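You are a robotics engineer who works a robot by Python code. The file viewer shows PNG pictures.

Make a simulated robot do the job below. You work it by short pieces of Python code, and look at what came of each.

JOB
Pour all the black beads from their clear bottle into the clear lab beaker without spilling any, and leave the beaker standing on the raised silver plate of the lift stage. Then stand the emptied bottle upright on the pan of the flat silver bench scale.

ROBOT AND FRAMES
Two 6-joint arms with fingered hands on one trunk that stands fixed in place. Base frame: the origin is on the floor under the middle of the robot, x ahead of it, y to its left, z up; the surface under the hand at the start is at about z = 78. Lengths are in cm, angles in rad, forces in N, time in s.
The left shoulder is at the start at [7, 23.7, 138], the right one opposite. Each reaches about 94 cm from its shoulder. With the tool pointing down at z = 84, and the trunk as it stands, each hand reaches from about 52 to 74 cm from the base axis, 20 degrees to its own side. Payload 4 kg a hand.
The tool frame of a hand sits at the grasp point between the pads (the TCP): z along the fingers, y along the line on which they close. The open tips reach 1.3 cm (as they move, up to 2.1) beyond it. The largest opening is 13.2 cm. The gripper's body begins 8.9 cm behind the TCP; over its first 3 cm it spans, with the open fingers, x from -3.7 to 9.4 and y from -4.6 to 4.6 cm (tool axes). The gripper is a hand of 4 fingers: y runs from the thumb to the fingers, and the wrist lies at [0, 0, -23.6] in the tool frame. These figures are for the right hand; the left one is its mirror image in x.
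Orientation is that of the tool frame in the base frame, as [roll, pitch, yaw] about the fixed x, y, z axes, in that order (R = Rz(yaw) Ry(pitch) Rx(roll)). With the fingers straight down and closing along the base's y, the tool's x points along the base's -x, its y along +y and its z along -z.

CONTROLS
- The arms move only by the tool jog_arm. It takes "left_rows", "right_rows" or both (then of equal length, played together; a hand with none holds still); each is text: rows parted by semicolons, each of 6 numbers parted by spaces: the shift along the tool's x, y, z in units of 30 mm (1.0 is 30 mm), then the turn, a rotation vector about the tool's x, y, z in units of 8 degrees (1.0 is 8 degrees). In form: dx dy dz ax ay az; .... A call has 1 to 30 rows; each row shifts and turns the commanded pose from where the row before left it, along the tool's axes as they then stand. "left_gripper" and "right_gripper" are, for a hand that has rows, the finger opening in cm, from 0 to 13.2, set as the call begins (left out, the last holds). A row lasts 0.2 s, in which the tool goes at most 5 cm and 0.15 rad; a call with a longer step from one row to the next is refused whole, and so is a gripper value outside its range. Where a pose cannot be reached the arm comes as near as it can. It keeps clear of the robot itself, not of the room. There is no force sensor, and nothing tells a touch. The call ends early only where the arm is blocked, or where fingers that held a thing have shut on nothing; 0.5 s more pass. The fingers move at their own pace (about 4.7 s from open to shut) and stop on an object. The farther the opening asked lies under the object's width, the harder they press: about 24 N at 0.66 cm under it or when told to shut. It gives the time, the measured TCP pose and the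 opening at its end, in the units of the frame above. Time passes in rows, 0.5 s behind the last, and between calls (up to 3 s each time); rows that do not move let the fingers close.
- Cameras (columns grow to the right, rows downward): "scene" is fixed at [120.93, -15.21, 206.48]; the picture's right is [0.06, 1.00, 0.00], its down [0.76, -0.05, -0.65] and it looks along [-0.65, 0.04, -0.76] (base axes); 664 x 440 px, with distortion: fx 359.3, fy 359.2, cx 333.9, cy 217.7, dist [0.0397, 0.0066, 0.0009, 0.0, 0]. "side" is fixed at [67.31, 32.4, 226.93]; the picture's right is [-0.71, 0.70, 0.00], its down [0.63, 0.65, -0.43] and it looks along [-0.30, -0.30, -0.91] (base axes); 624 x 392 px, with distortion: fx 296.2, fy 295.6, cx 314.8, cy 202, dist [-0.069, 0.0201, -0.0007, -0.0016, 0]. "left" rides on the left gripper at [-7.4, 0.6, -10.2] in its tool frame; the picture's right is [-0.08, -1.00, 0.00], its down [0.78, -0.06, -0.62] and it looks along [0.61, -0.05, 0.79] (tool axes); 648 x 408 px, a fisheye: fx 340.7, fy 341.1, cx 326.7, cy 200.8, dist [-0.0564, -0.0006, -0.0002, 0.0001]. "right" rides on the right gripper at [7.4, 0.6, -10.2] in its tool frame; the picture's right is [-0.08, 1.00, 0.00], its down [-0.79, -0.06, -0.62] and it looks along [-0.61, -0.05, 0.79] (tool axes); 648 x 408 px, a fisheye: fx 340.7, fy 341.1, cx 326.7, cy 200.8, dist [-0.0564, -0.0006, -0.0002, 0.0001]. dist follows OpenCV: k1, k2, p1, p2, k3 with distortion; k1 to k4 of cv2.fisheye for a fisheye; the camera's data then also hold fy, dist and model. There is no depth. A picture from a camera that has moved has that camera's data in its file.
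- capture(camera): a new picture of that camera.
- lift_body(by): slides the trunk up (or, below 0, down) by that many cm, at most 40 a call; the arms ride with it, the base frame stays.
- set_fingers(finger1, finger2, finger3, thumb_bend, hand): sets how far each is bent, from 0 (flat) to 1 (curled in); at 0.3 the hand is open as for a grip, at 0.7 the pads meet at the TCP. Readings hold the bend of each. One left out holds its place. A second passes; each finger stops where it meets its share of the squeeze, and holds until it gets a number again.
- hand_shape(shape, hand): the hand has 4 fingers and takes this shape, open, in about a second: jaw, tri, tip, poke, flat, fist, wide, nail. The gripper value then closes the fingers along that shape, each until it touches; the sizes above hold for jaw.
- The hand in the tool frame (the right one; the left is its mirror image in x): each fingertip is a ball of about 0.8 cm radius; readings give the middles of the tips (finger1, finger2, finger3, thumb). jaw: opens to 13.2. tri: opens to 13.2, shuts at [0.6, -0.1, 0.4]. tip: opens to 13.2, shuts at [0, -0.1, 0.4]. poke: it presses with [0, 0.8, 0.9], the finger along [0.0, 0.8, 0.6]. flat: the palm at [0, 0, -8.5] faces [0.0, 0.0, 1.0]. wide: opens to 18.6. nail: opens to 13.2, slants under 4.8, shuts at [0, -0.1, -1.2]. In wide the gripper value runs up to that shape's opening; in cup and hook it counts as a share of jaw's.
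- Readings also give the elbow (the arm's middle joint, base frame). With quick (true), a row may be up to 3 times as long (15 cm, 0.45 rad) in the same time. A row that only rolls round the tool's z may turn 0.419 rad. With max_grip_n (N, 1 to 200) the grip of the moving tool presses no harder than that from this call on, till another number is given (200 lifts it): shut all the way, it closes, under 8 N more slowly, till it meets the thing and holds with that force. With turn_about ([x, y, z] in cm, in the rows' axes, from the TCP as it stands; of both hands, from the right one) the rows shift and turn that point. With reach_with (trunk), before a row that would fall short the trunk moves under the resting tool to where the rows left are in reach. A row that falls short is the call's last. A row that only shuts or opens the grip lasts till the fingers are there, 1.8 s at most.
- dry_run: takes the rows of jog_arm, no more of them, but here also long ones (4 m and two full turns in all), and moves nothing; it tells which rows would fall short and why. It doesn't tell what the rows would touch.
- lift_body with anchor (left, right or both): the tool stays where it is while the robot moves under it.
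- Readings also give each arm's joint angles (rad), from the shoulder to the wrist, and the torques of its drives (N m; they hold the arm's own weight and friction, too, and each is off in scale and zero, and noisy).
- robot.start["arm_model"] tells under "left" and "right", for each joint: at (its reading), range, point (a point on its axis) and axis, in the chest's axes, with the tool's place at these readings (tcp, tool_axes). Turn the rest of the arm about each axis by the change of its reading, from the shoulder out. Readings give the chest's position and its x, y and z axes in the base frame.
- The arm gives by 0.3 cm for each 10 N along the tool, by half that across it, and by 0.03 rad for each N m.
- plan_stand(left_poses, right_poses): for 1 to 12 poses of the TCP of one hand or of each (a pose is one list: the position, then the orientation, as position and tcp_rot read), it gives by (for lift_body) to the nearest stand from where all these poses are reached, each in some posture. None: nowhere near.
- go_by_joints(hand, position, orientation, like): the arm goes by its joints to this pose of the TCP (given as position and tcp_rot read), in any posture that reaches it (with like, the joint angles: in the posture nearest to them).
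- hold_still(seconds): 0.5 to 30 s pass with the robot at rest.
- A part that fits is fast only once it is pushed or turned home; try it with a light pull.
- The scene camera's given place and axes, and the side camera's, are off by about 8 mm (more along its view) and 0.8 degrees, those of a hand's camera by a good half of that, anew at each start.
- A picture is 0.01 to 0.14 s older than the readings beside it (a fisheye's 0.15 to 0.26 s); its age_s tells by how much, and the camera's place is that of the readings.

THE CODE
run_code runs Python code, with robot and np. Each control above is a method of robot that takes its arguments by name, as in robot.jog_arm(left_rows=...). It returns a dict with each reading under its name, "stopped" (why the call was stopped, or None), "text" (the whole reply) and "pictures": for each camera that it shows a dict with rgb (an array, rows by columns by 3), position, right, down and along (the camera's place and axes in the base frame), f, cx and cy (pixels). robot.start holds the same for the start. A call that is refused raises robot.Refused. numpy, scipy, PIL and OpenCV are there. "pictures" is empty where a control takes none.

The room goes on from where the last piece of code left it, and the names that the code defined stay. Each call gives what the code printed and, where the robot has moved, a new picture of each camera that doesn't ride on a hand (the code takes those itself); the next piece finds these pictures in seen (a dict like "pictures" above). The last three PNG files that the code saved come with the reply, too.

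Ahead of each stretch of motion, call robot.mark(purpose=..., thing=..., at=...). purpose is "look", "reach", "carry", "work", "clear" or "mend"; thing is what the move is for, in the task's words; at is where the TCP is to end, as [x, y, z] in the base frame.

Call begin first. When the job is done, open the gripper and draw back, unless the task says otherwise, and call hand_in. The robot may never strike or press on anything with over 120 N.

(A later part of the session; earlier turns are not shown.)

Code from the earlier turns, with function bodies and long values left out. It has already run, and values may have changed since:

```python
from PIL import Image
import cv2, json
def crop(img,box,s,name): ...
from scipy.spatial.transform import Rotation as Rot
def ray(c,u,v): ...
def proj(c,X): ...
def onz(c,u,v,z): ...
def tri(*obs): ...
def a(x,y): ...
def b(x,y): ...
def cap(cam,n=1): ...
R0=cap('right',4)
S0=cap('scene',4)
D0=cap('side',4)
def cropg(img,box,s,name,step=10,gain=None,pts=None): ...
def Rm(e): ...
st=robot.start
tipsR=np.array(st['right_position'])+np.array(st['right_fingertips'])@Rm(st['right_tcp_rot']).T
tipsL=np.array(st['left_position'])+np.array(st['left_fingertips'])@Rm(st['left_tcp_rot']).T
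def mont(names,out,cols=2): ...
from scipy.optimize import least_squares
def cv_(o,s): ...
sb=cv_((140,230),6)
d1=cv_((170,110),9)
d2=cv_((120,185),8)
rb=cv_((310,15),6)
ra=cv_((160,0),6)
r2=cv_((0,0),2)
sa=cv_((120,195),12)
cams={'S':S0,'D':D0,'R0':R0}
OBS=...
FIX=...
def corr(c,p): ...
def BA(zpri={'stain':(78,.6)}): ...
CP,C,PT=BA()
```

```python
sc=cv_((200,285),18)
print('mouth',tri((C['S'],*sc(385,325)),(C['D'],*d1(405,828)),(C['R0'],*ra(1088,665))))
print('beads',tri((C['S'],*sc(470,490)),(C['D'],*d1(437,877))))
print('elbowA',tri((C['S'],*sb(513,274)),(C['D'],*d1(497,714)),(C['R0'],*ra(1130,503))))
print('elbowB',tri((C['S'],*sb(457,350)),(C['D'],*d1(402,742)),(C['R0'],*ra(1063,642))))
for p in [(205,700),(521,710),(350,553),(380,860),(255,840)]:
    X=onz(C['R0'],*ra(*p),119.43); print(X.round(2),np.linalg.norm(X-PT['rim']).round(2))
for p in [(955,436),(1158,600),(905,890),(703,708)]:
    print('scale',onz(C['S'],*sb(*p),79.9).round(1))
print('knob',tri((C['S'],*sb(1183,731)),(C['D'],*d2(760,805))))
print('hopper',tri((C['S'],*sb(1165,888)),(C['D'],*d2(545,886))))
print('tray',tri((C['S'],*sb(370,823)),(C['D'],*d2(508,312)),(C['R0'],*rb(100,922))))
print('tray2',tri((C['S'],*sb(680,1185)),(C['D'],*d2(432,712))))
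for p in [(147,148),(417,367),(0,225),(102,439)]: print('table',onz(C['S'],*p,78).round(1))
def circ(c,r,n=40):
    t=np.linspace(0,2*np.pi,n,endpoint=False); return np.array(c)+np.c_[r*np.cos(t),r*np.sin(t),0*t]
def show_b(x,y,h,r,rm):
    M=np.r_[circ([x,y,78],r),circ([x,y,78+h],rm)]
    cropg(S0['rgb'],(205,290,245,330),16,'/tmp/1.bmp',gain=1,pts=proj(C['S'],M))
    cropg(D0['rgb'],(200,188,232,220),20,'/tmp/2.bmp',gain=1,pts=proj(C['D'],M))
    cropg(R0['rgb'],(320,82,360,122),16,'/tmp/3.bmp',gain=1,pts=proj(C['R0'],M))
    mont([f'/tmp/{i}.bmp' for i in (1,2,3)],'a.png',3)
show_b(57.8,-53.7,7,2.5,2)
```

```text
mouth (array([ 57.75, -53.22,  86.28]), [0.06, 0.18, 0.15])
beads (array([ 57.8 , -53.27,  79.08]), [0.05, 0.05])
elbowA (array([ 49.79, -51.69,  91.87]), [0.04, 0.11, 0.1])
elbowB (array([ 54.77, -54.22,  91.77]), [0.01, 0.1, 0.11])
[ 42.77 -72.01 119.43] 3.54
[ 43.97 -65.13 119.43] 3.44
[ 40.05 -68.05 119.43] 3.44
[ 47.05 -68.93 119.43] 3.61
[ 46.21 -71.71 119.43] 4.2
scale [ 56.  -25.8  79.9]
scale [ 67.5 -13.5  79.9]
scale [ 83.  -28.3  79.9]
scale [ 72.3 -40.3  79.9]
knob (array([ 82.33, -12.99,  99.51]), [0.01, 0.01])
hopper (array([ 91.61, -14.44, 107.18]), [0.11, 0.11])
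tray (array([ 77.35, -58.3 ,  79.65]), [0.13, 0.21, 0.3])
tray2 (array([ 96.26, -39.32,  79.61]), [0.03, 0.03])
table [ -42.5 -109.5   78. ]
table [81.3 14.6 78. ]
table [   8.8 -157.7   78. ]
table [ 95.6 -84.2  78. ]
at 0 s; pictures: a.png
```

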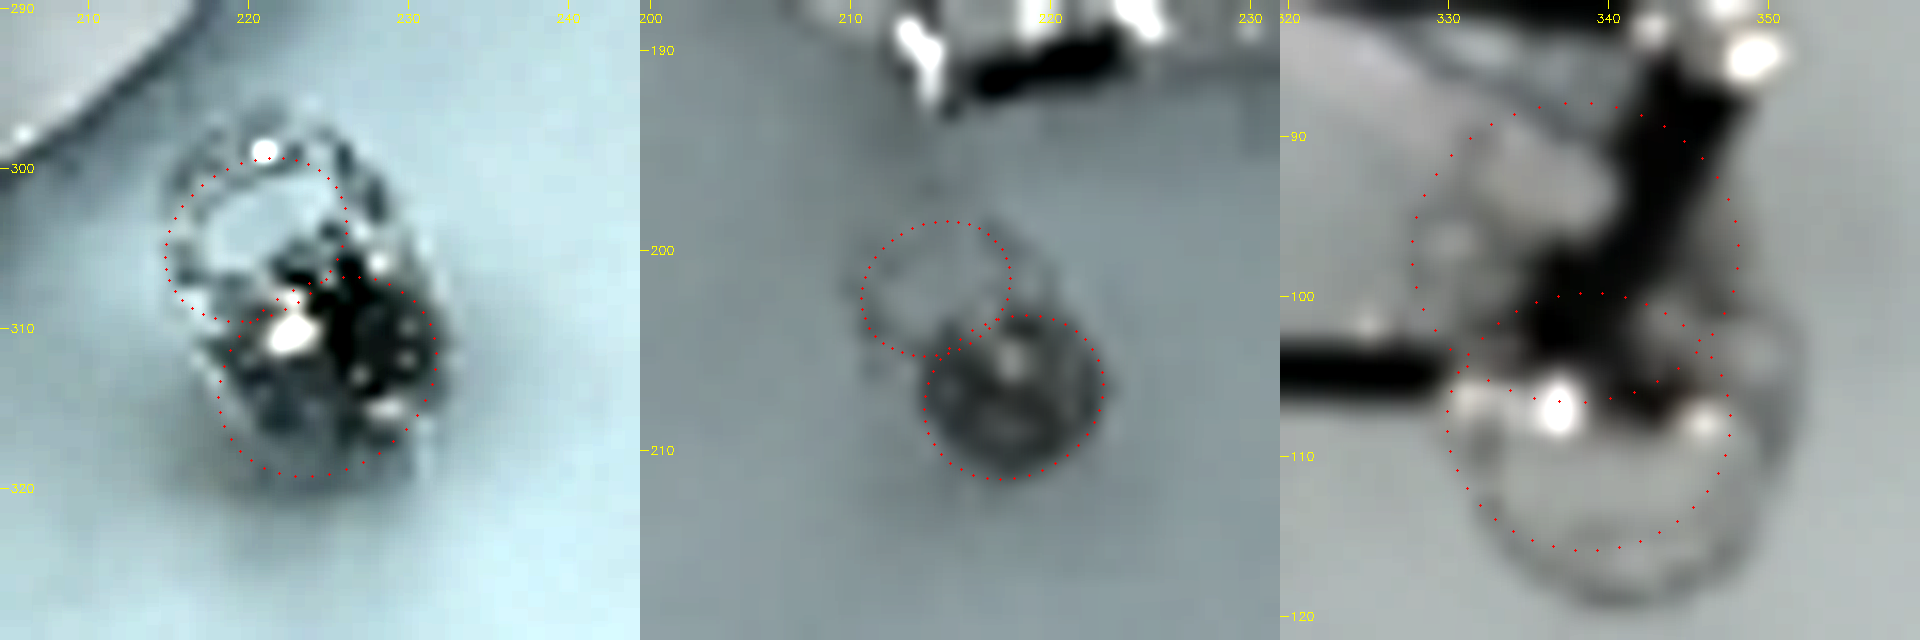

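```python
AM=robot.start['arm_model']['right']
q0=np.array(AM['at']); RG=np.array(AM['range']); AP=np.array(AM['point']); AX=np.array(AM['axis'])
J=[0,1,3,4,5,6]
def fk(q,cz=137.95):
    R=np.eye(3);t=np.zeros(3);pts=[]
    for i in range(7):
        pts.append(R@AP[i]+t)
        if i==2: continue
        Ri=Rot.from_rotvec(AX[i]/np.linalg.norm(AX[i])*(q[i]-q0[i])).as_matrix()
        t=R@(AP[i]-Ri@AP[i])+t; R=R@Ri
    o=np.array([0.08,0,cz])
    return R@np.array(AM['tcp'])+t+o,R@np.array(AM['tool_axes']).T,np.array(pts)+o
def ik(p,R,cz,qs):
    def f(x):
        q=np.zeros(7);q[J]=x;pp,RR,_=fk(q,cz)
        return np.r_[pp-p,20*Rot.from_matrix(RR.T@R).as_rotvec()]
    s=least_squares(f,np.clip(np.array(qs)[J],RG[J,0]+1e-4,RG[J,1]-1e-4),bounds=(RG[J,0],RG[J,1]),max_nfev=60)
    q=np.zeros(7);q[J]=s.x; return q,np.linalg.norm(s.fun)
def allik(p,R,cz,n=14):
    rng=np.random.default_rng(0);out=[]
    for k in range(n):
        q,e=ik(p,R,cz,q0 if k==0 else rng.uniform(RG[:,0],RG[:,1]))
        if e<.05 and not any(np.abs(q-o).max()<.05 for o in out): out.append(q)
    return out
def Rg(phi,th):
    phi,th=np.radians([phi,th])
    z=np.array([np.cos(phi)*np.cos(th),np.sin(phi)*np.cos(th),-np.sin(th)])
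    x=np.array([np.cos(phi)*np.sin(th),np.sin(phi)*np.sin(th),np.cos(th)])
    return np.c_[x,np.cross(z,x),z]
np.set_printoptions(suppress=True,precision=2,linewidth=160)
B=np.array([57.8,-53.25,82.])
for cz in (138,128,118,108):
    for phi in (-75,-90):
        for q in allik(B,Rg(phi,20),cz,8): print('grasp',cz,phi,q,fk(q,cz)[2][3])
for cz in (138,128,118):
    for phi in (-50,-70,-90):
        R=Rg(phi,20); p=np.array([43.5,-68.5,123])+5*R[:,1]
        for q in allik(p,R,cz,8): print('pour0',cz,phi,q,fk(q,cz)[2][3])
```

```text
grasp 138 -75 [0.33 0.13 0.   0.86 1.93 1.13 0.26] [ 21.57 -28.48 105.47]
grasp 138 -75 [ 0.33  0.13  0.    0.86 -1.21 -1.13 -2.88] [ 21.57 -28.48 105.47]
grasp 138 -90 [0.68 0.11 0.   0.27 1.9  1.27 0.56] [ 31.91 -27.46 112.3 ]
grasp 138 -90 [ 0.68  0.11  0.    0.27 -1.25 -1.27 -2.58] [ 31.93 -27.46 112.31]
at 0 s; pictures: none, as the robot has not moved
```

```python
for cz in (138,133,128,118,108):
    print(cz,ik(B,Rg(-85,20),cz,[.33,.13,0,.86,1.93,1.13,.26]), ik(B,Rg(-85,20),cz,[.33,.13,0,.86,-1.2,-1.13,-2.8]))
print(fk(np.zeros(7)))
print(fk([0,0,0,1.57,0,0,0]))
```

```text
138 (array([0.51, 0.11, 0.  , 0.59, 1.92, 1.25, 0.4 ]), np.float64(1.1804485028950467e-13)) (array([ 0.51,  0.11,  0.  ,  0.59, -1.22, -1.25, -2.74]), np.float64(2.655204543801535e-12))
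133 (array([0.39, 0.13, 0.  , 0.93, 2.  , 1.33, 0.18]), np.float64(7.324753338409128e-14)) (array([ 0.4 ,  0.13,  0.  ,  0.92, -1.14, -1.33, -2.96]), np.float64(6.589097740324565e-10))
128 (array([0.35, 0.14, 0.  , 1.14, 2.05, 1.41, 0.02]), np.float64(4.653628489623608e-14)) (array([ 0.38,  0.13,  0.  ,  1.05, -1.16, -1.4 , -3.  ]), np.float64(1.5847414786085274))
118 (array([ 0.34,  0.17,  0.  ,  1.44,  2.1 ,  1.54, -0.24]), np.float64(9.528616540386726e-12)) (array([ 0.41,  0.13,  0.  ,  1.18, -1.25, -1.5 , -3.  ]), np.float64(5.64535115475555))
108 (array([ 0.42,  0.2 ,  0.  ,  1.63,  2.12,  1.67, -0.47]), np.float64(5.5545482591317614e-14)) (array([ 0.48,  0.13,  0.  ,  1.27, -1.33, -1.56, -3.  ]), np.float64(9.582432461262801))
(array([  7.06, -23.68,  44.34]), array([[-0.,  1.,  0.],
       [ 1.,  0., -0.],
       [-0.,  0., -1.]]), array([[  7.05, -16.38, 137.98],
       [  7.05, -23.67, 137.98],
       [  7.05, -23.67, 127.23],
       [ 10.18, -23.67, 102.14],
       [  7.06, -23.67,  91.21],
       [  7.06, -23.67,  67.98],
       [  7.06, -23.67,  62.48]]))
(array([ 67.97, -23.67,  98.97]), array([[ 0.,  0.,  1.],
       [ 1.,  0., -0.],
       [-0.,  1., -0.]]), array([[  7.05, -16.38, 137.98],
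       [  7.05, -23.67, 137.98],
       [  7.05, -23.67, 127.23],
       [ 10.18, -23.67, 102.14],
       [ 21.1 , -23.67,  99.  ],
       [ 44.33, -23.67,  98.99],
       [ 49.83, -23.67,  98.99]]))
at 0 s; pictures: none, as the robot has not moved
```

```python
BK=np.array([43.45,-68.55,119.4])
def pour_pose(phi,th,alpha,lip_off,lip_h,hm=4.3,rm=2.0):
    R=Rg(phi,th); d=-R[:,1]; ax=np.cross([0,0,1],d)
    T=Rot.from_rotvec(ax*np.radians(alpha)).as_matrix()
    lip=BK+d*lip_off+[0,0,lip_h]
    return lip-T@(np.array([0,0,hm])+d*rm),T@R
qg=np.array([.39,.13,0,.93,2,1.33,.18])
for cz in (138,130):
  for phi in (-80,-90,-100,-115):
    print('cz',cz,'phi',phi,'grasp',*ik(B,Rg(phi,20),cz,qg))
    q=np.array([.5,.9,0,2,1.5,1.5,0])
    for al,off,h in [(0,-5,7),(45,-3.5,4),(90,-1.5,1.7),(120,-1,.7),(150,-1,.5)]:
        p,R=pour_pose(phi,20,al,off,h); q,e=ik(p,R,cz,q); print('   ',al,q,round(e,2),fk(q,cz)[2][3],fk(q,cz)[2][5])
```

```text
cz 138 phi -80 grasp [0.41 0.12 0.   0.74 1.92 1.19 0.32] 3.618724267101795e-14
    0 [-0.15  1.17  0.    2.05  2.86  2.01 -0.02] 6.79 [  8.06 -56.65 123.69] [ 40.24 -44.78 123.98]
    45 [-0.16  1.19  0.    1.97  2.86  2.01 -0.75] 4.74 [  7.95 -56.9  124.28] [ 40.85 -47.36 122.75]
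    90 [-0.03  0.98  0.    1.91  2.45  2.01 -1.76] 1.62 [  9.52 -53.44 117.98] [ 42.92 -46.5  121.55]
    120 [-0.04  0.93  0.    1.9   2.28  1.93 -2.3 ] 0.0 [  9.29 -52.49 116.61] [ 42.82 -46.1  119.94]
    150 [-0.08  0.91  0.    1.88  2.15  1.77 -2.77] 0.0 [  8.41 -51.96 115.84] [ 42.18 -46.22 117.62]
cz 138 phi -90 grasp [0.68 0.11 0.   0.27 1.9  1.27 0.56] 2.0456752278321098e-11
    0 [-0.11  1.14  0.    2.01  2.86  2.01 -0.01] 5.68 [  8.54 -56.24 122.82] [ 41.09 -45.53 124.22]
    45 [ 0.01  0.95  0.    1.88  2.54  2.01 -0.97] 6.03 [ 10.29 -52.75 117.09] [ 43.77 -46.79 121.57]
    90 [ 0.13  0.8   0.    1.78  2.19  2.01 -1.91] 2.34 [ 13.39 -49.4  113.7 ] [ 46.8  -46.51 120.91]
    120 [ 0.12  0.78  0.    1.77  2.08  1.95 -2.43] 0.0 [ 13.2  -48.98 113.21] [ 46.73 -46.34 119.94]
    150 [ 0.08  0.77  0.    1.76  1.99  1.8  -2.89] 0.0 [ 12.23 -48.57 112.58] [ 46.08 -46.34 117.62]
cz 138 phi -100 grasp [0.76 0.11 0.   0.18 1.98 1.33 0.61] 1.836466745868325
    0 [-0.07  1.11  0.    1.98  2.86  2.01 -0.  ] 6.31 [  9.12 -55.79 121.96] [ 41.98 -46.31 124.5 ]
    45 [ 0.16  0.75  0.    1.76  2.24  2.01 -1.12] 7.12 [ 14.23 -48.22 112.73] [ 47.54 -45.88 120.54]
    90 [ 0.25  0.69  0.    1.64  2.    2.01 -1.97] 3.51 [ 17.01 -46.55 112.11] [ 50.34 -47.03 120.16]
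    120 [ 0.26  0.69  0.    1.63  1.93  2.   -2.49] 0.0 [ 17.16 -46.45 112.08] [ 50.54 -47.24 119.94]
    150 [ 0.22  0.68  0.    1.61  1.85  1.85 -2.96] 0.0 [ 16.18 -46.1  111.42] [ 49.89 -47.13 117.62]
cz 138 phi -115 grasp [0.81 0.13 0.   0.18 2.14 1.43 0.64] 4.67356362313919
    0 [ 0.23  0.69  0.    1.77  2.22  2.01 -0.35] 7.92 [ 16.29 -46.56 111.86] [ 48.83 -44.1  122.4 ]
    45 [ 0.3   0.62  0.    1.6   1.99  2.01 -1.18] 9.16 [ 18.79 -44.46 111.11] [ 51.95 -45.66 119.78]
    90 [ 0.4   0.6   0.    1.44  1.81  2.01 -1.99] 6.18 [ 21.34 -44.01 112.02] [ 54.61 -48.37 119.11]
    120 [ 0.42  0.6   0.    1.37  1.73  2.01 -2.5 ] 2.6 [ 22.07 -43.91 112.35] [ 55.35 -49.41 118.55]
    150 [ 0.41  0.6   0.    1.36  1.69  1.95 -2.99] 0.0 [ 21.85 -43.8  112.15] [ 55.22 -49.53 117.62]
cz 130 phi -80 grasp [0.3  0.15 0.   1.15 2.04 1.31 0.03] 4.516708204091415e-14
    0 [ 0.08  1.19  0.    2.01  2.86  2.01 -0.24] 8.6 [ 11.21 -56.9  116.87] [ 42.98 -45.98 123.78]
    45 [ 0.03  1.23  0.    1.94  2.86  2.01 -0.94] 7.23 [ 10.55 -57.45 118.15] [ 43.41 -48.56 122.33]
    90 [ 0.14  1.    0.    1.91  2.39  2.01 -1.97] 3.41 [ 12.86 -53.9  111.41] [ 45.12 -46.76 120.6 ]
    120 [ 0.04  1.09  0.    1.97  2.4   2.01 -2.4 ] 0.35 [ 10.79 -55.49 113.66] [ 43.23 -46.15 119.72]
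    150 [-0.05  1.12  0.    1.98  2.35  1.89 -2.84] 0.0 [  9.46 -56.   114.44] [ 42.18 -46.22 117.62]
cz 130 phi -90 grasp [0.43 0.13 0.   0.96 2.02 1.44 0.14] 3.28337090861041e-12
    0 [ 0.09  1.18  0.    1.98  2.86  2.01 -0.21] 7.99 [ 11.44 -56.78 116.66] [ 43.43 -46.73 123.84]
    45 [ 0.24  0.9   0.    1.85  2.35  2.01 -1.26] 7.88 [ 15.35 -51.78 109.17] [ 47.17 -46.82 120.96]
    90 [ 0.28  0.84  0.    1.81  2.14  2.01 -2.11] 3.4 [ 16.61 -50.46 108.  ] [ 48.3  -46.69 120.55]
    120 [ 0.21  0.9   0.    1.86  2.14  2.   -2.59] 0.0 [ 14.74 -51.69 108.81] [ 46.73 -46.34 119.94]
    150 [ 0.13  0.92  0.    1.87  2.11  1.85 -3.  ] 0.59 [ 12.88 -52.18 108.87] [ 45.64 -46.58 117.31]
cz 130 phi -100 grasp [0.61 0.12 0.   0.68 2.03 1.55 0.29] 1.8187736020182747e-13
    0 [ 0.26  0.91  0.    1.91  2.45  2.01 -0.46] 8.54 [ 15.67 -51.88 109.43] [ 46.56 -45.34 122.82]
    45 [ 0.35  0.76  0.    1.76  2.11  2.01 -1.37] 8.26 [ 18.84 -48.41 106.72] [ 50.05 -45.99 120.75]
    90 [ 0.39  0.74  0.    1.69  1.95  2.01 -2.18] 3.84 [ 19.99 -47.83 106.72] [ 51.44 -47.18 120.39]
    120 [ 0.35  0.77  0.    1.72  1.93  2.   -2.68] 0.0 [ 18.85 -48.56 106.89] [ 50.54 -47.24 119.94]
    150 [ 0.27  0.78  0.    1.69  1.89  1.84 -3.  ] 2.16 [ 16.84 -48.85 106.27] [ 49.69 -48.09 116.12]
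cz 130 phi -115 grasp [0.9  0.13 0.   0.18 2.11 1.59 0.56] 1.6353729615759782
    0 [ 0.42  0.69  0.    1.78  2.07  2.01 -0.61] 8.84 [ 21.2  -46.45 106.04] [ 51.07 -43.96 122.72]
    45 [ 0.47  0.64  0.    1.64  1.87  2.01 -1.43] 9.39 [ 22.73 -45.16 105.81] [ 53.63 -45.61 120.68]
    90 [ 0.52  0.65  0.    1.5   1.73  2.01 -2.21] 5.6 [ 23.98 -45.27 106.77] [ 55.5  -48.52 119.9 ]
    120 [ 0.52  0.65  0.    1.46  1.68  2.01 -2.7 ] 1.71 [ 24.   -45.45 106.95] [ 55.81 -49.6  119.09]
    150 [ 0.52  0.64  0.    1.37  1.64  1.91 -3.  ] 2.81 [ 24.03 -45.11 106.66] [ 56.48 -51.1  116.  ]
at 0 s; pictures: none, as the robot has not moved
```

```python
def axes_at(q):
    R=np.eye(3);A=[]
    for i in range(7):
        A.append(R@AX[i])
        if i!=2: R=R@Rot.from_rotvec(AX[i]/np.linalg.norm(AX[i])*(q[i]-q0[i])).as_matrix()
    return np.array(A)
A0=axes_at(np.zeros(7)).round(); print(A0)
RT0=fk(np.zeros(7))[1].round()
def rot(ax,t):
    K=np.array([[0,-ax[2],ax[1]],[ax[2],0,-ax[0]],[-ax[1],ax[0],0]]);return np.eye(3)+np.sin(t)*K+(1-np.cos(t))*K@K
U0=np.array([3.13,0,-35.84]);F0=np.array([-3.12,0,-34.16])
wrap=lambda t:(t+np.pi)%(2*np.pi)-np.pi
def aik(p,R,cz,lim=True):
    w=p-23.64*R[:,2]-np.array([7.05,-23.67,cz+.03]); L1=np.linalg.norm(U0);L2=np.linalg.norm(F0)
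    c=(w@w-L1**2-L2**2)/(2*L1*L2)
    if abs(c)>1: return []
    e=np.arccos(c)+np.arctan2(3.13,35.84)+np.arctan2(3.12,34.16)
    v=U0+rot(A0[3],e)@F0
    s=w[1]/v[2]
    if abs(s)>1: return []
    out=[]
    for bi,r in enumerate((np.arcsin(s),np.pi-np.arcsin(s))):
        v2=rot(A0[1],r)@v
        q1=wrap(np.arctan2(w[2],w[0])-np.arctan2(v2[2],v2[0]))
        Ra=rot(A0[0],q1)@rot(A0[1],r)@rot(A0[3],e)
        M=Ra.T@R@RT0.T
        for wi,sg in enumerate((1,-1)):
            bb=sg*A0[5][1]*np.arccos(np.clip(M[2,2],-1,1)); sb_=np.sign(bb)
            aa=np.arctan2(M[1,2]*sb_,M[0,2]*sb_); cc=np.arctan2(M[2,1]*sb_,-M[2,0]*sb_)
            q=np.array([q1,r,0,e,aa*A0[4][2],bb*A0[5][1],cc*A0[6][2]])
            m=min((q-RG[:,0])[J].min(),(RG[:,1]-q)[J].min())
            if m>0 or not lim: out.append(((bi,wi),q,m,s))
    return out
print(aik(B,Rg(-85,20),133)); print(aik(*fk(q0)[:2],137.95))
PP=[(0,-6,7),(45,-3.5,4),(70,-2,2.5),(90,-1.5,1.7),(120,-1,.7),(140,-1,.5)]
for th in (10,20,30):
  for cz in (145.5,138,125,110,100,90):
    for phi in range(-150,91,10):
        res={}
        for al,off,h in PP:
            for k,q,m,s in aik(*pour_pose(phi,th,al,off,h),cz): res.setdefault(k,[]).append((m,s))
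        for k,v in res.items():
            if len(v)==len(PP): print(th,cz,phi,k,round(min(x[0] for x in v),2),round(max(x[1] for x in v),2))
```

```text
[[ 0. -1.  0.]
 [-1.  0. -0.]
 [ 0.  0.  0.]
 [ 0. -1.  0.]
 [ 0. -0. -1.]
 [ 0. -1.  0.]
 [ 0. -0. -1.]]
[((0, 0), array([0.4 , 0.13, 0.  , 0.92, 2.  , 1.33, 0.18]), np.float64(0.528268799682126), np.float64(0.1264989743381358)), ((0, 1), array([ 0.4 ,  0.13,  0.  ,  0.92, -1.14, -1.33, -2.96]), np.float64(0.04074050786272565), np.float64(0.1264989743381358))]
[((1, 0), array([ 0.31,  2.2 ,  0.  ,  1.59, -0.93,  1.87,  1.59]), np.float64(0.1391469624716577), np.float64(0.8064625623508793)), ((1, 1), array([ 0.31,  2.2 ,  0.  ,  1.59,  2.21, -1.87, -1.55]), np.float64(0.1391469624716577), np.float64(0.8064625623508793))]
10 138 -120 (1, 0) 0.03 0.69
10 138 -110 (1, 0) 0.08 0.81
10 100 -140 (0, 0) 0.0 0.51
10 100 -140 (0, 1) 0.01 0.51
10 100 -130 (0, 1) 0.08 0.52
10 100 -120 (0, 1) 0.11 0.55
10 100 -110 (0, 0) 0.01 0.62
10 100 -110 (0, 1) 0.09 0.62
10 100 -100 (0, 0) 0.02 0.72
10 100 -100 (0, 1) 0.02 0.72
10 100 -90 (1, 0) 0.04 0.84
10 100 -80 (1, 0) 0.07 0.97
10 100 -80 (1, 1) 0.07 0.97
10 90 -140 (0, 1) 0.07 0.44
10 90 -130 (0, 1) 0.19 0.45
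10 90 -120 (0, 1) 0.26 0.46
10 90 -110 (0, 0) 0.05 0.49
10 90 -110 (0, 1) 0.27 0.49
10 90 -100 (0, 0) 0.02 0.55
10 90 -100 (0, 1) 0.24 0.55
10 90 -90 (0, 1) 0.18 0.63
10 90 -90 (1, 0) 0.04 0.63
10 90 -90 (1, 1) 0.02 0.63
10 90 -80 (0, 1) 0.12 0.72
10 90 -80 (1, 0) 0.13 0.72
10 90 -80 (1, 1) 0.13 0.72
10 90 -70 (0, 1) 0.08 0.8
10 90 -70 (1, 0) 0.26 0.8
10 90 -70 (1, 1) 0.26 0.8
10 90 -60 (0, 1) 0.11 0.88
10 90 -60 (1, 0) 0.27 0.88
10 90 -60 (1, 1) 0.41 0.88
10 90 -50 (0, 1) 0.19 0.94
10 90 -50 (1, 0) 0.03 0.94
10 90 -50 (1, 1) 0.59 0.94
20 100 -120 (0, 1) 0.01 0.56
20 100 -80 (1, 0) 0.06 0.87
20 100 -80 (1, 1) 0.06 0.87
20 100 -70 (1, 1) 0.13 0.97
20 90 -130 (0, 0) 0.03 0.48
20 90 -130 (0, 1) 0.03 0.48
20 90 -120 (0, 1) 0.14 0.49
20 90 -110 (0, 1) 0.15 0.51
20 90 -100 (0, 0) 0.04 0.54
20 90 -100 (0, 1) 0.14 0.54
20 90 -90 (0, 0) 0.04 0.59
20 90 -90 (0, 1) 0.09 0.59
20 90 -80 (0, 1) 0.04 0.66
20 90 -80 (1, 0) 0.06 0.66
20 90 -80 (1, 1) 0.06 0.66
20 90 -70 (0, 1) 0.0 0.75
20 90 -70 (1, 0) 0.15 0.75
20 90 -70 (1, 1) 0.15 0.75
20 90 -60 (1, 0) 0.11 0.85
20 90 -60 (1, 1) 0.26 0.85
20 90 -50 (0, 1) 0.01 0.95
20 90 -50 (1, 0) 0.04 0.95
20 90 -50 (1, 1) 0.39 0.95
30 100 -70 (1, 1) 0.05 0.91
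30 90 -110 (0, 1) 0.04 0.54
30 90 -100 (0, 1) 0.04 0.57
30 90 -90 (0, 1) 0.01 0.61
30 90 -70 (1, 0) 0.06 0.75
30 90 -70 (1, 1) 0.06 0.75
30 90 -60 (1, 1) 0.14 0.84
30 90 -50 (1, 1) 0.23 0.95
at 0 s; pictures: none, as the robot has not moved
```

```python
def pour_pose(phi,th,alpha,lip_off,lip_h,beta=0,hm=4.3,rm=2.0):
    R=Rg(phi,th); an=np.radians(phi+90-beta); d=np.array([np.cos(an),np.sin(an),0]); ax=np.cross([0,0,1],d)
    T=rot(ax,np.radians(alpha))
    lip=BK+d*lip_off+[0,0,lip_h]
    return lip-T@(np.array([0,0,hm])+d*rm),T@R
PP=[(45,-3.5,4),(70,-2,2.5),(90,-1.5,1.7),(115,-1,.7),(135,-1,.5)]
for th in (15,25):
 for cz in (145.5,138,128,115):
  for beta in (-45,-20,0,20,45,70,90,135,160,180,200):
    o={}
    for phi in range(-150,91,10):
        res={}
        for al,off,h in PP:
            for k,q,m,s in aik(*pour_pose(phi,th,al,off,h,beta),cz): res.setdefault(k,[]).append((m,s,q))
        for k,v in res.items():
            if len(v)==len(PP) and np.abs(np.diff([x[2] for x in v],axis=0)).max()<1.5: o.setdefault(k,[]).append('%d:%.2f/%.2f'%(phi,min(x[0] for x in v),max(x[1] for x in v)))
    for k in o: print(th,cz,beta,k,' '.join(o[k]))
print('grasp')
for cz in (145.5,142,138,133,128,115):
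    print(cz,[(phi,k,round(float(m),2)) for phi in range(-130,-40,10) for k,q,m,s in aik(B,Rg(phi,20),cz)])
```

```text
15 145.5 -45 (0, 0) -120:0.03/0.82 -110:0.13/0.86 -100:0.22/0.89 -90:0.31/0.90 -80:0.40/0.90 -70:0.47/0.92 -60:0.44/0.97
15 145.5 -45 (0, 1) -120:0.03/0.82 -110:0.13/0.86 -100:0.22/0.89 -90:0.24/0.90 -80:0.09/0.90
15 145.5 -20 (0, 0) -100:0.02/0.77 -90:0.09/0.86 -80:0.13/0.96
15 145.5 -20 (0, 1) -100:0.02/0.77 -90:0.09/0.86 -80:0.15/0.96
15 145.5 0 (0, 0) 40:0.57/0.98
15 145.5 160 (0, 0) -150:0.07/0.61 -140:0.09/0.66 -130:0.12/0.74 -120:0.09/0.85
15 145.5 160 (0, 1) -150:0.07/0.61 -140:0.09/0.66 -130:0.12/0.74 -120:0.16/0.85 -110:0.20/0.99
15 145.5 160 (1, 1) -130:0.00/0.74 -120:0.04/0.85 -110:0.09/0.99
15 145.5 180 (0, 0) -140:0.06/0.51 -130:0.15/0.52 -120:0.24/0.55 -110:0.31/0.58 -100:0.38/0.64 -90:0.34/0.73 -80:0.20/0.83 -70:0.07/0.96
15 145.5 180 (0, 1) -140:0.06/0.51 -130:0.15/0.52 -120:0.24/0.55 -110:0.31/0.58 -100:0.38/0.64 -90:0.40/0.73 -80:0.48/0.83 -70:0.51/0.96
15 145.5 180 (1, 1) -80:0.04/0.83 -70:0.14/0.96
15 145.5 200 (0, 0) -110:0.05/0.54 -100:0.15/0.56 -90:0.25/0.61 -80:0.35/0.67 -70:0.44/0.75 -60:0.43/0.85 -50:0.40/0.96 50:0.05/0.98
15 145.5 200 (0, 1) -110:0.05/0.54 -100:0.15/0.56 -90:0.25/0.61 -80:0.35/0.67 -70:0.44/0.75 -60:0.52/0.85 -50:0.58/0.96
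15 138 0 (1, 0) -110:0.04/0.73 -100:0.03/0.84
15 138 0 (0, 0) 50:0.22/0.99
15 138 20 (1, 0) -90:0.05/0.94
15 138 90 (1, 0) -110:0.11/0.98
15 138 160 (0, 0) -150:0.00/0.66 -140:0.03/0.73 -130:0.05/0.84
15 138 160 (0, 1) -150:0.00/0.66 -140:0.03/0.73 -130:0.05/0.84 -120:0.08/0.98
15 138 160 (1, 1) -140:0.02/0.73 -130:0.04/0.84 -120:0.08/0.98
15 138 180 (0, 0) -140:0.06/0.55 -130:0.14/0.57 -120:0.19/0.60 -110:0.24/0.65 -100:0.29/0.73 -90:0.23/0.84 -80:0.01/0.98
15 138 180 (0, 1) -140:0.06/0.55 -130:0.14/0.57 -120:0.19/0.60 -110:0.24/0.65 -100:0.25/0.73 -90:0.30/0.84 -80:0.31/0.98
15 138 180 (1, 1) -120:0.04/0.60 -110:0.08/0.65 -100:0.10/0.73 -90:0.07/0.84 -80:0.13/0.98
15 138 200 (0, 0) -110:0.08/0.59 -100:0.18/0.63 -90:0.27/0.68 -80:0.35/0.76 -70:0.29/0.87 -60:0.09/1.00
15 138 200 (0, 1) -110:0.08/0.59 -100:0.18/0.63 -90:0.27/0.68 -80:0.35/0.76 -70:0.41/0.87 -60:0.46/1.00
15 128 90 (1, 0) -120:0.15/0.98
15 128 90 (1, 1) 50:0.12/1.00 60:0.19/0.94
15 128 160 (1, 1) -150:0.01/0.70 -140:0.02/0.78 -130:0.05/0.91
15 128 160 (0, 0) -140:0.00/0.78 -130:0.02/0.91
15 128 160 (0, 1) -140:0.00/0.78 -130:0.02/0.91
15 128 160 (1, 0) -130:0.05/0.91
15 128 180 (0, 0) -150:0.02/0.57 -140:0.08/0.58 -130:0.12/0.61 -120:0.16/0.65 -110:0.19/0.72 -100:0.21/0.82 -90:0.06/0.96
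15 128 180 (0, 1) -150:0.02/0.57 -140:0.08/0.58 -130:0.12/0.61 -120:0.09/0.65 -110:0.05/0.72 -100:0.05/0.82 -90:0.12/0.96
15 128 180 (1, 1) -130:0.03/0.61 -120:0.05/0.65 -110:0.04/0.72 -100:0.03/0.82 -90:0.06/0.96
15 128 200 (0, 0) -120:0.05/0.61 -110:0.15/0.64 -100:0.23/0.69 -90:0.30/0.76 -80:0.25/0.86
15 128 200 (0, 1) -120:0.05/0.61 -110:0.08/0.64 -100:0.08/0.69 -90:0.12/0.76 -80:0.24/0.86 -70:0.37/0.99
15 115 70 (1, 1) 40:0.27/0.95 50:0.21/0.90
15 115 90 (1, 0) 40:0.03/0.92
15 115 90 (1, 1) 40:0.03/0.92 50:0.00/0.87
15 115 160 (0, 0) -150:0.04/0.67 -140:0.05/0.75 -130:0.05/0.86
15 115 160 (0, 1) -150:0.04/0.67 -140:0.03/0.75
15 115 180 (0, 0) -150:0.08/0.57 -140:0.13/0.58 -130:0.18/0.61 -120:0.21/0.66 -110:0.21/0.73 -100:0.21/0.83 -90:0.01/0.98
15 115 180 (0, 1) -150:0.08/0.57 -140:0.08/0.58
15 115 180 (1, 0) -120:0.02/0.66 -110:0.04/0.73 -100:0.07/0.83
15 115 180 (1, 1) -120:0.02/0.66 -110:0.04/0.73 -100:0.07/0.83 -90:0.13/0.98
15 115 200 (0, 0) -130:0.07/0.60 -120:0.20/0.62 -110:0.29/0.65 -100:0.36/0.70 -90:0.36/0.77 -80:0.15/0.87
25 145.5 -45 (0, 0) -110:0.04/0.77 -100:0.14/0.80 -90:0.23/0.83 -80:0.32/0.88 -70:0.30/0.95
25 145.5 -45 (0, 1) -110:0.04/0.77 -100:0.14/0.80 -90:0.23/0.83 -80:0.16/0.88
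25 145.5 -20 (0, 0) -90:0.00/0.84
25 145.5 -20 (0, 1) -90:0.00/0.84 -80:0.10/0.95
25 145.5 0 (0, 0) 50:0.47/0.99
25 145.5 90 (1, 1) 70:0.24/1.00
25 145.5 90 (0, 1) 80:0.00/1.00
25 145.5 160 (0, 0) -150:0.07/0.65 -140:0.09/0.71 -130:0.07/0.80
25 145.5 160 (0, 1) -150:0.07/0.65 -140:0.09/0.71 -130:0.12/0.80 -120:0.16/0.92
25 145.5 160 (1, 1) -140:0.03/0.71 -130:0.09/0.80 -120:0.16/0.92
25 145.5 180 (0, 0) -150:0.06/0.55 -140:0.15/0.56 -130:0.19/0.58 -120:0.25/0.62 -110:0.31/0.67 -100:0.18/0.75 -90:0.03/0.85
25 145.5 180 (0, 1) -150:0.06/0.55 -140:0.15/0.56 -130:0.19/0.58 -120:0.25/0.62 -110:0.31/0.67 -100:0.38/0.75 -90:0.46/0.85 -80:0.52/0.98
25 145.5 200 (0, 0) -120:0.02/0.57 -110:0.14/0.60 -100:0.25/0.64 -90:0.35/0.70 -80:0.30/0.78 -70:0.20/0.88 -60:0.11/0.99 50:0.02/0.98
25 145.5 200 (0, 1) -120:0.02/0.57 -110:0.14/0.60 -100:0.25/0.64 -90:0.35/0.70 -80:0.44/0.78 -70:0.53/0.88 -60:0.56/0.99
25 138 -45 (0, 0) -100:0.02/0.96 -90:0.07/0.98
25 138 -45 (0, 1) -100:0.02/0.96 -90:0.07/0.98
25 138 0 (0, 0) 60:0.26/0.99
25 138 90 (1, 1) 60:0.21/1.00 70:0.30/0.98 80:0.03/0.98
25 138 160 (1, 1) -150:0.07/0.70 -140:0.09/0.79 -130:0.13/0.90
25 138 160 (0, 0) -140:0.01/0.79
25 138 160 (0, 1) -140:0.01/0.79 -130:0.04/0.90
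25 138 180 (0, 0) -150:0.05/0.58 -140:0.09/0.59 -130:0.13/0.62 -120:0.17/0.67 -110:0.22/0.75 -100:0.08/0.85
25 138 180 (0, 1) -150:0.05/0.58 -140:0.09/0.59 -130:0.13/0.62 -120:0.17/0.67 -110:0.22/0.75 -100:0.27/0.85 -90:0.35/0.98
25 138 180 (1, 1) -120:0.03/0.67 -110:0.04/0.75 -100:0.01/0.85 -90:0.02/0.98
25 138 200 (0, 0) -120:0.08/0.62 -110:0.18/0.65 -100:0.28/0.71 -90:0.27/0.79 -80:0.10/0.89
25 138 200 (0, 1) -120:0.08/0.62 -110:0.18/0.65 -100:0.26/0.71 -90:0.32/0.79 -80:0.43/0.89
25 128 90 (1, 0) -120:0.20/0.98 50:0.04/0.99
25 128 90 (1, 1) 50:0.16/0.99 60:0.21/0.94 70:0.20/0.91
25 128 160 (1, 1) -150:0.07/0.75 -140:0.09/0.86
25 128 180 (0, 0) -150:0.03/0.60 -140:0.06/0.62 -130:0.09/0.67 -120:0.12/0.73 -110:0.14/0.82
25 128 180 (0, 1) -150:0.03/0.60 -140:0.06/0.62 -130:0.09/0.67 -120:0.07/0.73 -110:0.07/0.82 -100:0.12/0.95
25 128 200 (0, 0) -130:0.06/0.63 -120:0.17/0.65 -110:0.25/0.70 -100:0.29/0.76 -90:0.13/0.86
25 128 200 (0, 1) -130:0.06/0.63 -120:0.06/0.65 -110:0.04/0.70 -100:0.07/0.76 -90:0.18/0.86 -80:0.39/0.98
25 115 70 (1, 0) 30:0.16/0.97 40:0.05/0.93
25 115 70 (1, 1) 30:0.16/0.97 40:0.19/0.93 50:0.21/0.89 60:0.14/0.98
25 115 90 (1, 0) -130:0.05/0.97
25 115 90 (1, 1) 50:0.07/0.85
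25 115 160 (0, 0) -150:0.01/0.74 -140:0.02/0.85
25 115 160 (0, 1) -150:0.01/0.74
25 115 160 (1, 0) -150:0.01/0.74 -140:0.02/0.85
25 115 160 (1, 1) -150:0.01/0.74 -140:0.02/0.85 -130:0.05/0.99
25 115 180 (0, 0) -150:0.08/0.60 -140:0.12/0.63 -130:0.14/0.67 -120:0.15/0.74 -110:0.14/0.84
25 115 180 (0, 1) -150:0.08/0.60
25 115 180 (1, 1) -100:0.09/0.98
25 115 200 (0, 0) -140:0.11/0.61 -130:0.22/0.63 -120:0.26/0.66 -110:0.28/0.71 -100:0.28/0.78 -90:0.12/0.88
grasp
145.5 [(-60, (0, 0), 0.53), (-60, (0, 1), 0.43), (-50, (0, 0), 0.6), (-50, (0, 1), 0.4)]
142 [(-70, (0, 0), 0.54), (-70, (0, 1), 0.27), (-60, (0, 0), 0.57), (-60, (0, 1), 0.19), (-50, (0, 0), 0.62), (-50, (0, 1), 0.15)]
138 [(-90, (0, 0), 0.24), (-90, (0, 1), 0.24), (-80, (0, 0), 0.52), (-80, (0, 1), 0.18), (-70, (0, 0), 0.55), (-70, (0, 1), 0.07), (-60, (0, 0), 0.59), (-50, (0, 0), 0.65)]
133 [(-100, (0, 0), 0.35), (-100, (0, 1), 0.32), (-90, (0, 0), 0.52), (-90, (0, 1), 0.11), (-80, (0, 0), 0.54), (-70, (0, 0), 0.57), (-60, (0, 0), 0.62), (-50, (0, 0), 0.68)]
128 [(-110, (0, 0), 0.27), (-110, (0, 1), 0.27), (-100, (0, 0), 0.42), (-100, (0, 1), 0.07), (-90, (0, 0), 0.53), (-80, (0, 0), 0.56), (-70, (0, 0), 0.59), (-60, (0, 0), 0.65), (-60, (0, 1), 0.05), (-50, (0, 0), 0.54), (-50, (0, 1), 0.11)]
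115 [(-120, (0, 0), 0.06), (-120, (0, 1), 0.01), (-110, (0, 0), 0.14), (-100, (0, 0), 0.25), (-100, (0, 1), 0.02), (-90, (0, 0), 0.37), (-90, (0, 1), 0.12), (-80, (0, 0), 0.48), (-80, (0, 1), 0.21), (-70, (0, 0), 0.59), (-70, (0, 1), 0.29), (-60, (0, 0), 0.44), (-60, (0, 1), 0.34), (-50, (0, 0), 0.28), (-50, (0, 1), 0.35)]
at 0 s; pictures: none, as the robot has not moved
```

```python
def sol(p,R,cz=137.95,k=(0,0)):
    for kk,q,m,s in aik(np.array(p,float),R,cz,False):
        if kk==k: return q,round(float(m),2),round(float(s),2)
def jpath(qa,qb,n=11,show=True):
    pa=fk(qa)[0];pb=fk(qb)[0];u=(pb-pa)/np.linalg.norm(pb-pa)
    for t in np.linspace(0,1,n):
        p,R,pts=fk(qa+(qb-qa)*t); dv=(p-pa)-u*((p-pa)@u)
        print(round(t,1),p,'z',R[:,2],'dev %.1f'%np.linalg.norm(dv),'el',pts[3],'wr',pts[5],'dBk %.1f'%np.linalg.norm(p-BK))
for p,R in [((56,-40,88),Rg(-82,14)),((54,-33,100),Rg(-70,25))]:
    q,m,s=sol(p,R); print(q,m); jpath(q0,q)
```

```text
[ 0.3  -0.11  0.    1.03  1.68  1.44  0.22] 0.29
0.0 [ 35.7  -54.44 147.25] z [-0. -0. -1.] dev 0.0 el [  3.54 -52.57 159.12] wr [ 35.7  -54.43 170.89] dBk 32.2
0.1 [ 38.72 -49.45 143.36] z [ 0.04  0.47 -0.88] dev 4.1 el [  5.76 -56.67 152.26] wr [ 37.68 -60.56 164.2 ] dBk 31.0
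0.2 [ 40.99 -45.36 142.86] z [ 0.04  0.83 -0.55] dev 8.3 el [  8.2  -59.   144.68] wr [ 40.04 -65.05 155.9 ] dBk 33.1
0.3 [ 42.69 -43.91 144.3 ] z [ 0.    1.   -0.09] dev 10.7 el [ 10.7  -59.44 136.79] wr [ 42.64 -67.46 146.38] dBk 35.0
0.4 [ 44.23 -45.78 145.54] z [-0.05  0.92  0.4 ] dev 10.6 el [ 13.15 -57.97 129.  ] wr [ 45.34 -67.44 136.13] dBk 34.7
0.5 [ 45.99 -50.35 144.36] z [-0.08  0.61  0.79] dev 9.2 el [ 15.41 -54.67 121.74] wr [ 47.93 -64.81 125.76] dBk 31.0
0.6 [ 48.21 -55.8  139.16] z [-0.09  0.16  0.98] dev 10.0 el [ 17.37 -49.7  115.39] wr [ 50.22 -59.53 115.9 ] dBk 24.0
0.7 [ 50.81 -59.61 129.45] z [-0.05 -0.33  0.94] dev 13.1 el [ 18.91 -43.35 110.29] wr [ 52.02 -51.74 107.2 ] dBk 15.3
0.8 [ 53.41 -59.26 116.15] z [ 0.01 -0.74  0.67] dev 14.3 el [ 19.97 -35.94 106.72] wr [ 53.15 -41.75 100.27] dBk 14.0
0.9 [ 55.39 -52.91 101.37] z [ 0.08 -0.97  0.24] dev 10.4 el [ 20.49 -27.87 104.87] wr [ 53.44 -30.06  95.64] dBk 26.7
1.0 [ 56. -40.  88.] z [ 0.14 -0.96 -0.24] dev 0.0 el [ 20.44 -19.58 104.84] wr [ 52.8  -17.28  93.72] dBk 44.3
[ 0.08 -0.34  0.    1.75  1.77  1.32 -0.41] 0.07
0.0 [ 35.7  -54.44 147.25] z [-0. -0. -1.] dev 0.0 el [  3.54 -52.57 159.12] wr [ 35.7  -54.43 170.89] dBk 32.2
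0.1 [ 38.42 -47.25 141.21] z [-0.02  0.48 -0.88] dev 4.1 el [  6.28 -56.97 151.58] wr [ 38.94 -58.62 161.94] dBk 30.9
0.2 [ 39.55 -40.56 139.7 ] z [-0.1   0.84 -0.53] dev 9.5 el [  8.9  -59.23 143.11] wr [ 41.94 -60.47 152.23] dBk 34.8
0.3 [ 39.86 -36.77 141.32] z [-0.2   0.98 -0.04] dev 13.6 el [ 11.18 -59.22 134.26] wr [ 44.5  -59.93 142.36] dBk 38.8
0.4 [ 40.19 -36.98 143.64] z [-0.27  0.85  0.45] dev 14.4 el [ 13.   -56.92 125.59] wr [ 46.49 -57.1  132.94] dBk 39.9
0.5 [ 41.2  -40.66 144.04] z [-0.28  0.49  0.83] dev 11.5 el [ 14.24 -52.49 117.68] wr [ 47.85 -52.22 124.52] dBk 37.3
0.6 [ 43.14 -45.84 140.6 ] z [-0.23 -0.01  0.97] dev 6.4 el [ 14.89 -46.22 111.06] wr [ 48.55 -45.67 117.58] dBk 31.1
0.7 [ 45.85 -49.76 132.76] z [-0.12 -0.5   0.86] dev 4.9 el [ 14.97 -38.49 106.17] wr [ 48.67 -37.92 112.5 ] dBk 23.2
0.8 [ 48.88 -49.77 121.64] z [ 0.02 -0.86  0.51] dev 7.5 el [ 14.56 -29.82 103.34] wr [ 48.3  -29.49 109.5 ] dBk 19.7
0.9 [ 51.73 -44.21 109.68] z [ 0.18 -0.98  0.04] dev 6.6 el [ 13.8  -20.76 102.76] wr [ 47.58 -20.96 108.68] dBk 27.5
1.0 [ 54.   -32.99 100.  ] z [ 0.31 -0.85 -0.42] dev 0.0 el [ 12.83 -11.88 104.48] wr [ 46.67 -12.86 109.99] dBk 41.9
at 0 s; pictures: none, as the robot has not moved
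```

```python
def seg(a,b,r,n=8): return np.c_[np.linspace(a,b,n),np.full(n,r)]
OB=np.r_[seg([43.45,-68.55,111],[43.45,-68.55,118],3.8,4),np.c_[circ([42.4,-70.7,110],8.5,16),np.full(16,.5)],
 seg([49.8,-51.7,91.9],[54.8,-54.2,91.8],.9,5),seg([49.8,-51.7,91.9],[42.5,-64.5,108],.6,12),seg([54.8,-54.2,91.8],[47.5,-67,108],.6,12),
 seg([52.3,-53,91.8],[45.5,-65,85],1.2,10),seg([91.6,-14.4,85],[91.6,-14.4,104],6.5,5),seg([82.3,-13,99.5],[88,-14,95],1.6,3)]
def fkf(q,cz=137.95):
    S_=np.array([7.05,-23.67,cz+.03]);R=rot(A0[0],q[0])@rot(A0[1],q[1]);el=S_+R@U0;R=R@rot(A0[3],q[3]);w=el+R@F0
    R=R@rot(A0[4],q[4])@rot(A0[5],q[5])@rot(A0[6],q[6])@RT0
    return w+23.64*R[:,2],R,el,w
HP=np.array([[x,y,z,1.2] for x in (-2.5,2.5) for y,z in ((7.4,.5),(6.5,-4),(4,-9))]+[[0,-7.6,.4,1.2],[0,-6.5,-4,1.3],[0,0,-11,4.8],[0,0,-17,4.5],[7.4,.6,-10.5,3]])
def clear(q,cz=137.95):
    p,R,el,w=fkf(q,cz)
    A=np.r_[seg(el,el+(w-el)*.75,8,5),[[*w,5.5]],np.c_[p+HP[:,:3]@R.T,HP[:,3]]]
    d=np.linalg.norm(A[:,None,:3]-OB[None,:,:3],axis=2)-A[:,None,3]-OB[None,:,3]
    return d.min()
ppre=np.array([56,-40,88.]);Rpre=Rg(-82,14)
ang=lambda A,B_:np.arccos(np.clip((np.trace(A.T@B_)-1)/2,-1,1))
def cost(x,v=False):
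    qm=np.zeros(7);qm[J]=x
    Q=[q0+(qm-q0)*t for t in np.linspace(0,1,13)];F=[fkf(q) for q in Q]
    L=sum(np.linalg.norm(F[i+1][0]-F[i][0]) for i in range(12));A=sum(ang(F[i+1][1],F[i][1]) for i in range(12))
    L2=np.linalg.norm(F[-1][0]-ppre);A2=ang(F[-1][1],Rpre);c=min(clear(q) for q in Q)
    if v: print(L,L2,A,A2,c)
    return L+L2+15*(A+A2)+10*max(0,10-c)
from scipy.optimize import minimize
for x0 in ([.1,.3,2.1,1.4,.5,0],[0,.8,2.0,1,.4,.5]):
    s=minimize(cost,x0,method='Powell',bounds=[(-.6,1),(0.05,1.0),(1,2.3),(0,2.5),(.4,1.8),(-1.5,2)],options={'maxfev':2500})
    qm=np.zeros(7);qm[J]=s.x;print(qm);cost(s.x,1);jpath(q0,qm)
```

```text
[-0.03  0.94  0.    1.99  0.55  0.4   0.99]
42.53471210326306 47.502177244845406 2.8276452465515267 2.075664662969478 10.000000016422543
0.0 [ 35.7  -54.44 147.25] z [-0. -0. -1.] dev 0.0 el [  3.54 -52.57 159.12] wr [ 35.7  -54.43 170.89] dBk 32.2
0.1 [ 39.86 -49.6  142.63] z [ 0.07  0.26 -0.96] dev 2.2 el [  5.31 -55.01 155.56] wr [ 38.16 -55.85 165.37] dBk 30.2
0.2 [ 43.06 -44.22 139.78] z [ 0.12  0.52 -0.84] dev 3.7 el [  6.89 -56.95 151.64] wr [ 40.22 -56.59 159.72] dBk 31.7
0.3 [ 45.53 -39.14 138.64] z [ 0.16  0.74 -0.65] dev 5.2 el [  8.25 -58.36 147.43] wr [ 41.86 -56.67 154.07] dBk 35.2
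0.4 [ 47.58 -35.05 138.87] z [ 0.19  0.89 -0.41] dev 6.7 el [  9.34 -59.22 143.01] wr [ 43.05 -56.15 148.51] dBk 39.0
0.5 [ 49.48 -32.36 139.85] z [ 0.24  0.96 -0.14] dev 7.8 el [ 10.14 -59.51 138.45] wr [ 43.82 -55.07 143.16] dBk 42.0
0.6 [ 51.44 -31.17 140.87] z [0.31 0.94 0.12] dev 8.1 el [ 10.63 -59.23 133.85] wr [ 44.17 -53.5  138.1 ] dBk 43.8
0.7 [ 53.51 -31.26 141.25] z [0.4  0.86 0.33] dev 7.4 el [ 10.79 -58.38 129.3 ] wr [ 44.14 -51.5  133.42] dBk 44.4
0.8 [ 55.64 -32.13 140.48] z [0.5  0.72 0.48] dev 5.7 el [ 10.65 -56.98 124.87] wr [ 43.76 -49.15 129.17] dBk 43.8
0.9 [ 57.64 -33.14 138.35] z [0.62 0.57 0.55] dev 3.2 el [ 10.2  -55.05 120.66] wr [ 43.08 -46.53 125.41] dBk 42.6
1.0 [ 59.3  -33.65 134.96] z [0.73 0.43 0.54] dev 0.0 el [  9.48 -52.62 116.75] wr [ 42.15 -43.72 122.18] dBk 41.4
[0.02 1.   0.   1.96 0.   0.4  1.46]
39.301296124800494 47.2312514721699 2.407071540351204 2.2989244420315265 10.000214017869663
0.0 [ 35.7  -54.44 147.25] z [-0. -0. -1.] dev 0.0 el [  3.54 -52.57 159.12] wr [ 35.7  -54.43 170.89] dBk 32.2
0.1 [ 39.97 -50.96 142.73] z [ 0.09  0.21 -0.97] dev 2.3 el [  5.16 -54.91 155.73] wr [ 37.94 -55.83 165.77] dBk 29.4
0.2 [ 43.53 -46.78 139.36] z [ 0.15  0.42 -0.9 ] dev 3.4 el [  6.65 -56.79 152.02] wr [ 39.87 -56.61 160.54] dBk 29.5
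0.3 [ 46.48 -42.44 137.21] z [ 0.21  0.61 -0.77] dev 3.7 el [  7.96 -58.2  148.05] wr [ 41.45 -56.8  155.29] dBk 31.8
0.4 [ 48.93 -38.41 136.16] z [ 0.26  0.76 -0.59] dev 3.7 el [  9.07 -59.1  143.89] wr [ 42.69 -56.43 150.12] dBk 34.9
0.5 [ 51.05 -35.08 135.96] z [ 0.32  0.87 -0.39] dev 3.6 el [  9.95 -59.5  139.59] wr [ 43.57 -55.55 145.11] dBk 38.1
0.6 [ 52.97 -32.68 136.23] z [ 0.38  0.91 -0.17] dev 3.7 el [ 10.58 -59.37 135.24] wr [ 44.1  -54.2  140.34] dBk 40.8
0.7 [ 54.79 -31.27 136.55] z [0.44 0.9  0.03] dev 3.5 el [ 10.96 -58.73 130.9 ] wr [ 44.31 -52.45 135.88] dBk 42.6
0.8 [ 56.54 -30.73 136.53] z [0.52 0.83 0.2 ] dev 2.9 el [ 11.09 -57.58 126.64] wr [ 44.22 -50.34 131.78] dBk 43.5
0.9 [ 58.2  -30.84 135.83] z [0.61 0.72 0.33] dev 1.8 el [ 10.96 -55.93 122.55] wr [ 43.85 -47.96 128.08] dBk 43.7
1.0 [ 59.7  -31.24 134.26] z [0.7 0.6 0.4] dev 0.0 el [ 10.6  -53.83 118.68] wr [ 43.26 -45.36 124.84] dBk 43.3
at 0 s; pictures: none, as the robot has not moved
```

```python
ppre=np.array([56,-39,89.]);Rpre=Rg(-80,14);qpre=sol(ppre,Rpre)[0];print(qpre)
def bez(Pp,t):
    Pp=[np.array(p,float) for p in Pp]
    while len(Pp)>1: Pp=[(1-t)*Pp[i]+t*Pp[i+1] for i in range(len(Pp)-1)]
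    return Pp[0]
def full(x): q=np.zeros(7);q[J]=x;return q
def mk(x,n=16):
    qm,qa,qb=full(x[:6]),full(x[6:12]),full(x[12:])
    return [q0+(qm-q0)*t for t in np.linspace(0,1,8)],[bez([qm,qa,qb,qpre],t) for t in np.linspace(0,1,n)[1:]]
def cost(x,v=False):
    Q1,Q2=mk(x);Q=Q1+Q2;F=[fkf(q) for q in Q];n=len(Q)-1
    L=sum(np.linalg.norm(F[i+1][0]-F[i][0]) for i in range(n));A=sum(ang(F[i+1][1],F[i][1]) for i in range(n))
    c=min(clear(q) for q in Q[:-3]); jl=np.linalg.norm(np.diff(Q,axis=0),axis=1).sum(); w=min(q[5] for q in Q[7:]); sm=(np.diff(Q2,2,axis=0)**2).sum()
    if v: print(L,A,c,jl,w,sm)
    return L+20*A+4*jl+10*max(0,9-c)**2+500*max(0,.4-w)**2+30*sm
x0=np.r_[.02,1.2,1.96,-.5,.5,1.46, 0,.6,2,.2,.3,1, .1,.1,1.6,1.4,.4,.4]
bd=[(-.8,1),(-.3,1.2),(.8,2.3),(-1.5,2.5),(-.2,1.9),(-1.5,2)]*3
s=minimize(cost,x0,method='L-BFGS-B',bounds=bd,options={'maxfun':5000})
XA=s.x;cost(XA,1)
for q in sum(mk(XA),[]):
    p,R,el,w=fkf(q);print(q,p,R[:,2],el,w,round(clear(q),1))
```

```text
[ 0.26 -0.14  0.    1.11  1.66  1.42  0.17]
70.75991870491393 4.458640817235516 8.855684093014656 5.829875785219754 0.3914333673968611 0.012656277569996984
[ 0.31  2.2   0.    1.59 -0.93  1.87  1.59] [ 35.71 -54.43 147.24] [-0. -0. -1.] [  3.55 -52.57 159.12] [ 35.72 -54.42 170.88] 25.6
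[ 0.21  2.06  0.    1.65 -0.92  1.66  1.6 ] [ 41.87 -52.05 139.15] [ 0.07  0.15 -0.99] [  6.62 -55.3  155.12] [ 40.13 -55.72 162.44] 16.6
[ 0.11  1.92  0.    1.7  -0.9   1.45  1.61] [ 46.4  -48.45 131.49] [ 0.14  0.32 -0.94] [  8.87 -57.38 150.41] [ 43.  -56.1 153.6] 12.3
[ 0.    1.77  0.    1.75 -0.89  1.23  1.62] [ 49.48 -44.19 124.71] [ 0.22  0.48 -0.85] [ 10.15 -58.78 145.21] [ 44.3  -55.65 144.73] 13.9
[-0.1   1.63  0.    1.81 -0.87  1.02  1.63] [ 51.38 -39.91 119.03] [ 0.31  0.62 -0.73] [ 10.37 -59.45 139.79] [ 44.12 -54.45 136.2 ] 12.5
[-0.2   1.49  0.    1.86 -0.86  0.81  1.64] [ 52.38 -36.16 114.43] [ 0.41  0.7  -0.59] [  9.52 -59.38 134.41] [ 42.59 -52.6  128.31] 8.9
[-0.3   1.34  0.    1.92 -0.84  0.6   1.65] [ 52.67 -33.4  110.67] [ 0.54  0.71 -0.45] [  7.64 -58.59 129.34] [ 39.93 -50.21 121.33] 8.9
[-0.4   1.2   0.    1.97 -0.83  0.39  1.66] [ 52.31 -31.89 107.42] [ 0.67  0.66 -0.34] [  4.83 -57.07 124.81] [ 36.38 -47.42 115.42] 10.0
[-0.4   1.06  0.    1.92 -0.63  0.4   1.49] [ 52.7  -31.97 106.8 ] [ 0.74  0.64 -0.2 ] [  3.07 -54.9  120.56] [ 35.28 -47.21 111.62] 10.0
[-0.4   0.92  0.    1.88 -0.45  0.41  1.32] [ 52.98 -32.08 106.06] [ 0.8   0.6  -0.07] [  1.47 -52.08 116.63] [ 34.1  -46.19 107.83] 11.5
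[-0.39  0.77  0.    1.84 -0.28  0.42  1.16] [ 53.17 -32.18 105.22] [0.85 0.52 0.04] [  0.13 -48.72 113.11] [ 32.98 -44.44 104.23] 13.4
[-0.39  0.64  0.    1.8  -0.13  0.45  1.  ] [ 53.3  -32.25 104.35] [0.9  0.42 0.14] [ -0.88 -44.96 110.09] [ 32.06 -42.06 100.97] 13.8
[-0.37  0.5   0.    1.77  0.02  0.47  0.85] [ 53.41 -32.3  103.49] [0.93 0.29 0.23] [ -1.48 -40.96 107.6 ] [ 31.45 -39.2   98.14] 14.0
[-0.36  0.38  0.    1.73  0.16  0.51  0.7 ] [ 53.56 -32.38 102.68] [0.94 0.15 0.29] [ -1.61 -36.88 105.66] [ 31.24 -36.01  95.81] 14.6
[-0.33  0.26  0.    1.69  0.3   0.56  0.57] [ 53.76 -32.56 101.91] [0.94 0.   0.34] [ -1.24 -32.9  104.21] [ 31.5  -32.65  93.97] 15.4
[-0.3   0.15  0.    1.65  0.44  0.62  0.44] [ 54.02 -32.9  101.12] [ 0.92 -0.15  0.36] [ -0.37 -29.18 103.21] [ 32.26 -29.26  92.64] 15.1
[-0.26  0.06  0.    1.6   0.58  0.68  0.34] [ 54.34 -33.41 100.2 ] [ 0.88 -0.31  0.36] [  1.   -25.84 102.58] [ 33.55 -25.97  91.76] 14.0
[-0.2  -0.02  0.    1.54  0.73  0.77  0.25] [ 54.7  -34.1   99.05] [ 0.82 -0.47  0.33] [  2.85 -22.99 102.26] [ 35.36 -22.92  91.31] 12.1
[-0.14 -0.08  0.    1.48  0.89  0.86  0.19] [ 55.07 -34.93  97.56] [ 0.74 -0.62  0.27] [  5.17 -20.73 102.17] [ 37.68 -20.22  91.24] 10.3
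[-0.06 -0.13  0.    1.4   1.06  0.98  0.14] [ 55.46 -35.84  95.67] [ 0.63 -0.75  0.18] [  7.95 -19.13 102.3 ] [ 40.5  -18.01  91.53] 8.9
[ 0.03 -0.15  0.    1.32  1.24  1.1   0.12] [ 55.8  -36.82  93.44] [ 0.51 -0.86  0.05] [ 11.21 -18.24 102.66] [ 43.82 -16.48  92.16] 8.4
[ 0.14 -0.16  0.    1.22  1.44  1.25  0.13] [ 56.03 -37.85  91.08] [ 0.35 -0.93 -0.09] [ 14.96 -18.12 103.33] [ 47.65 -15.85  93.18] 8.7
[ 0.26 -0.14  0.    1.11  1.66  1.42  0.17] [ 56. -39.  89.] [ 0.17 -0.96 -0.24] [ 19.22 -18.84 104.47] [ 52.02 -16.41  94.72] 8.3
at 0 s; pictures: none, as the robot has not moved
```

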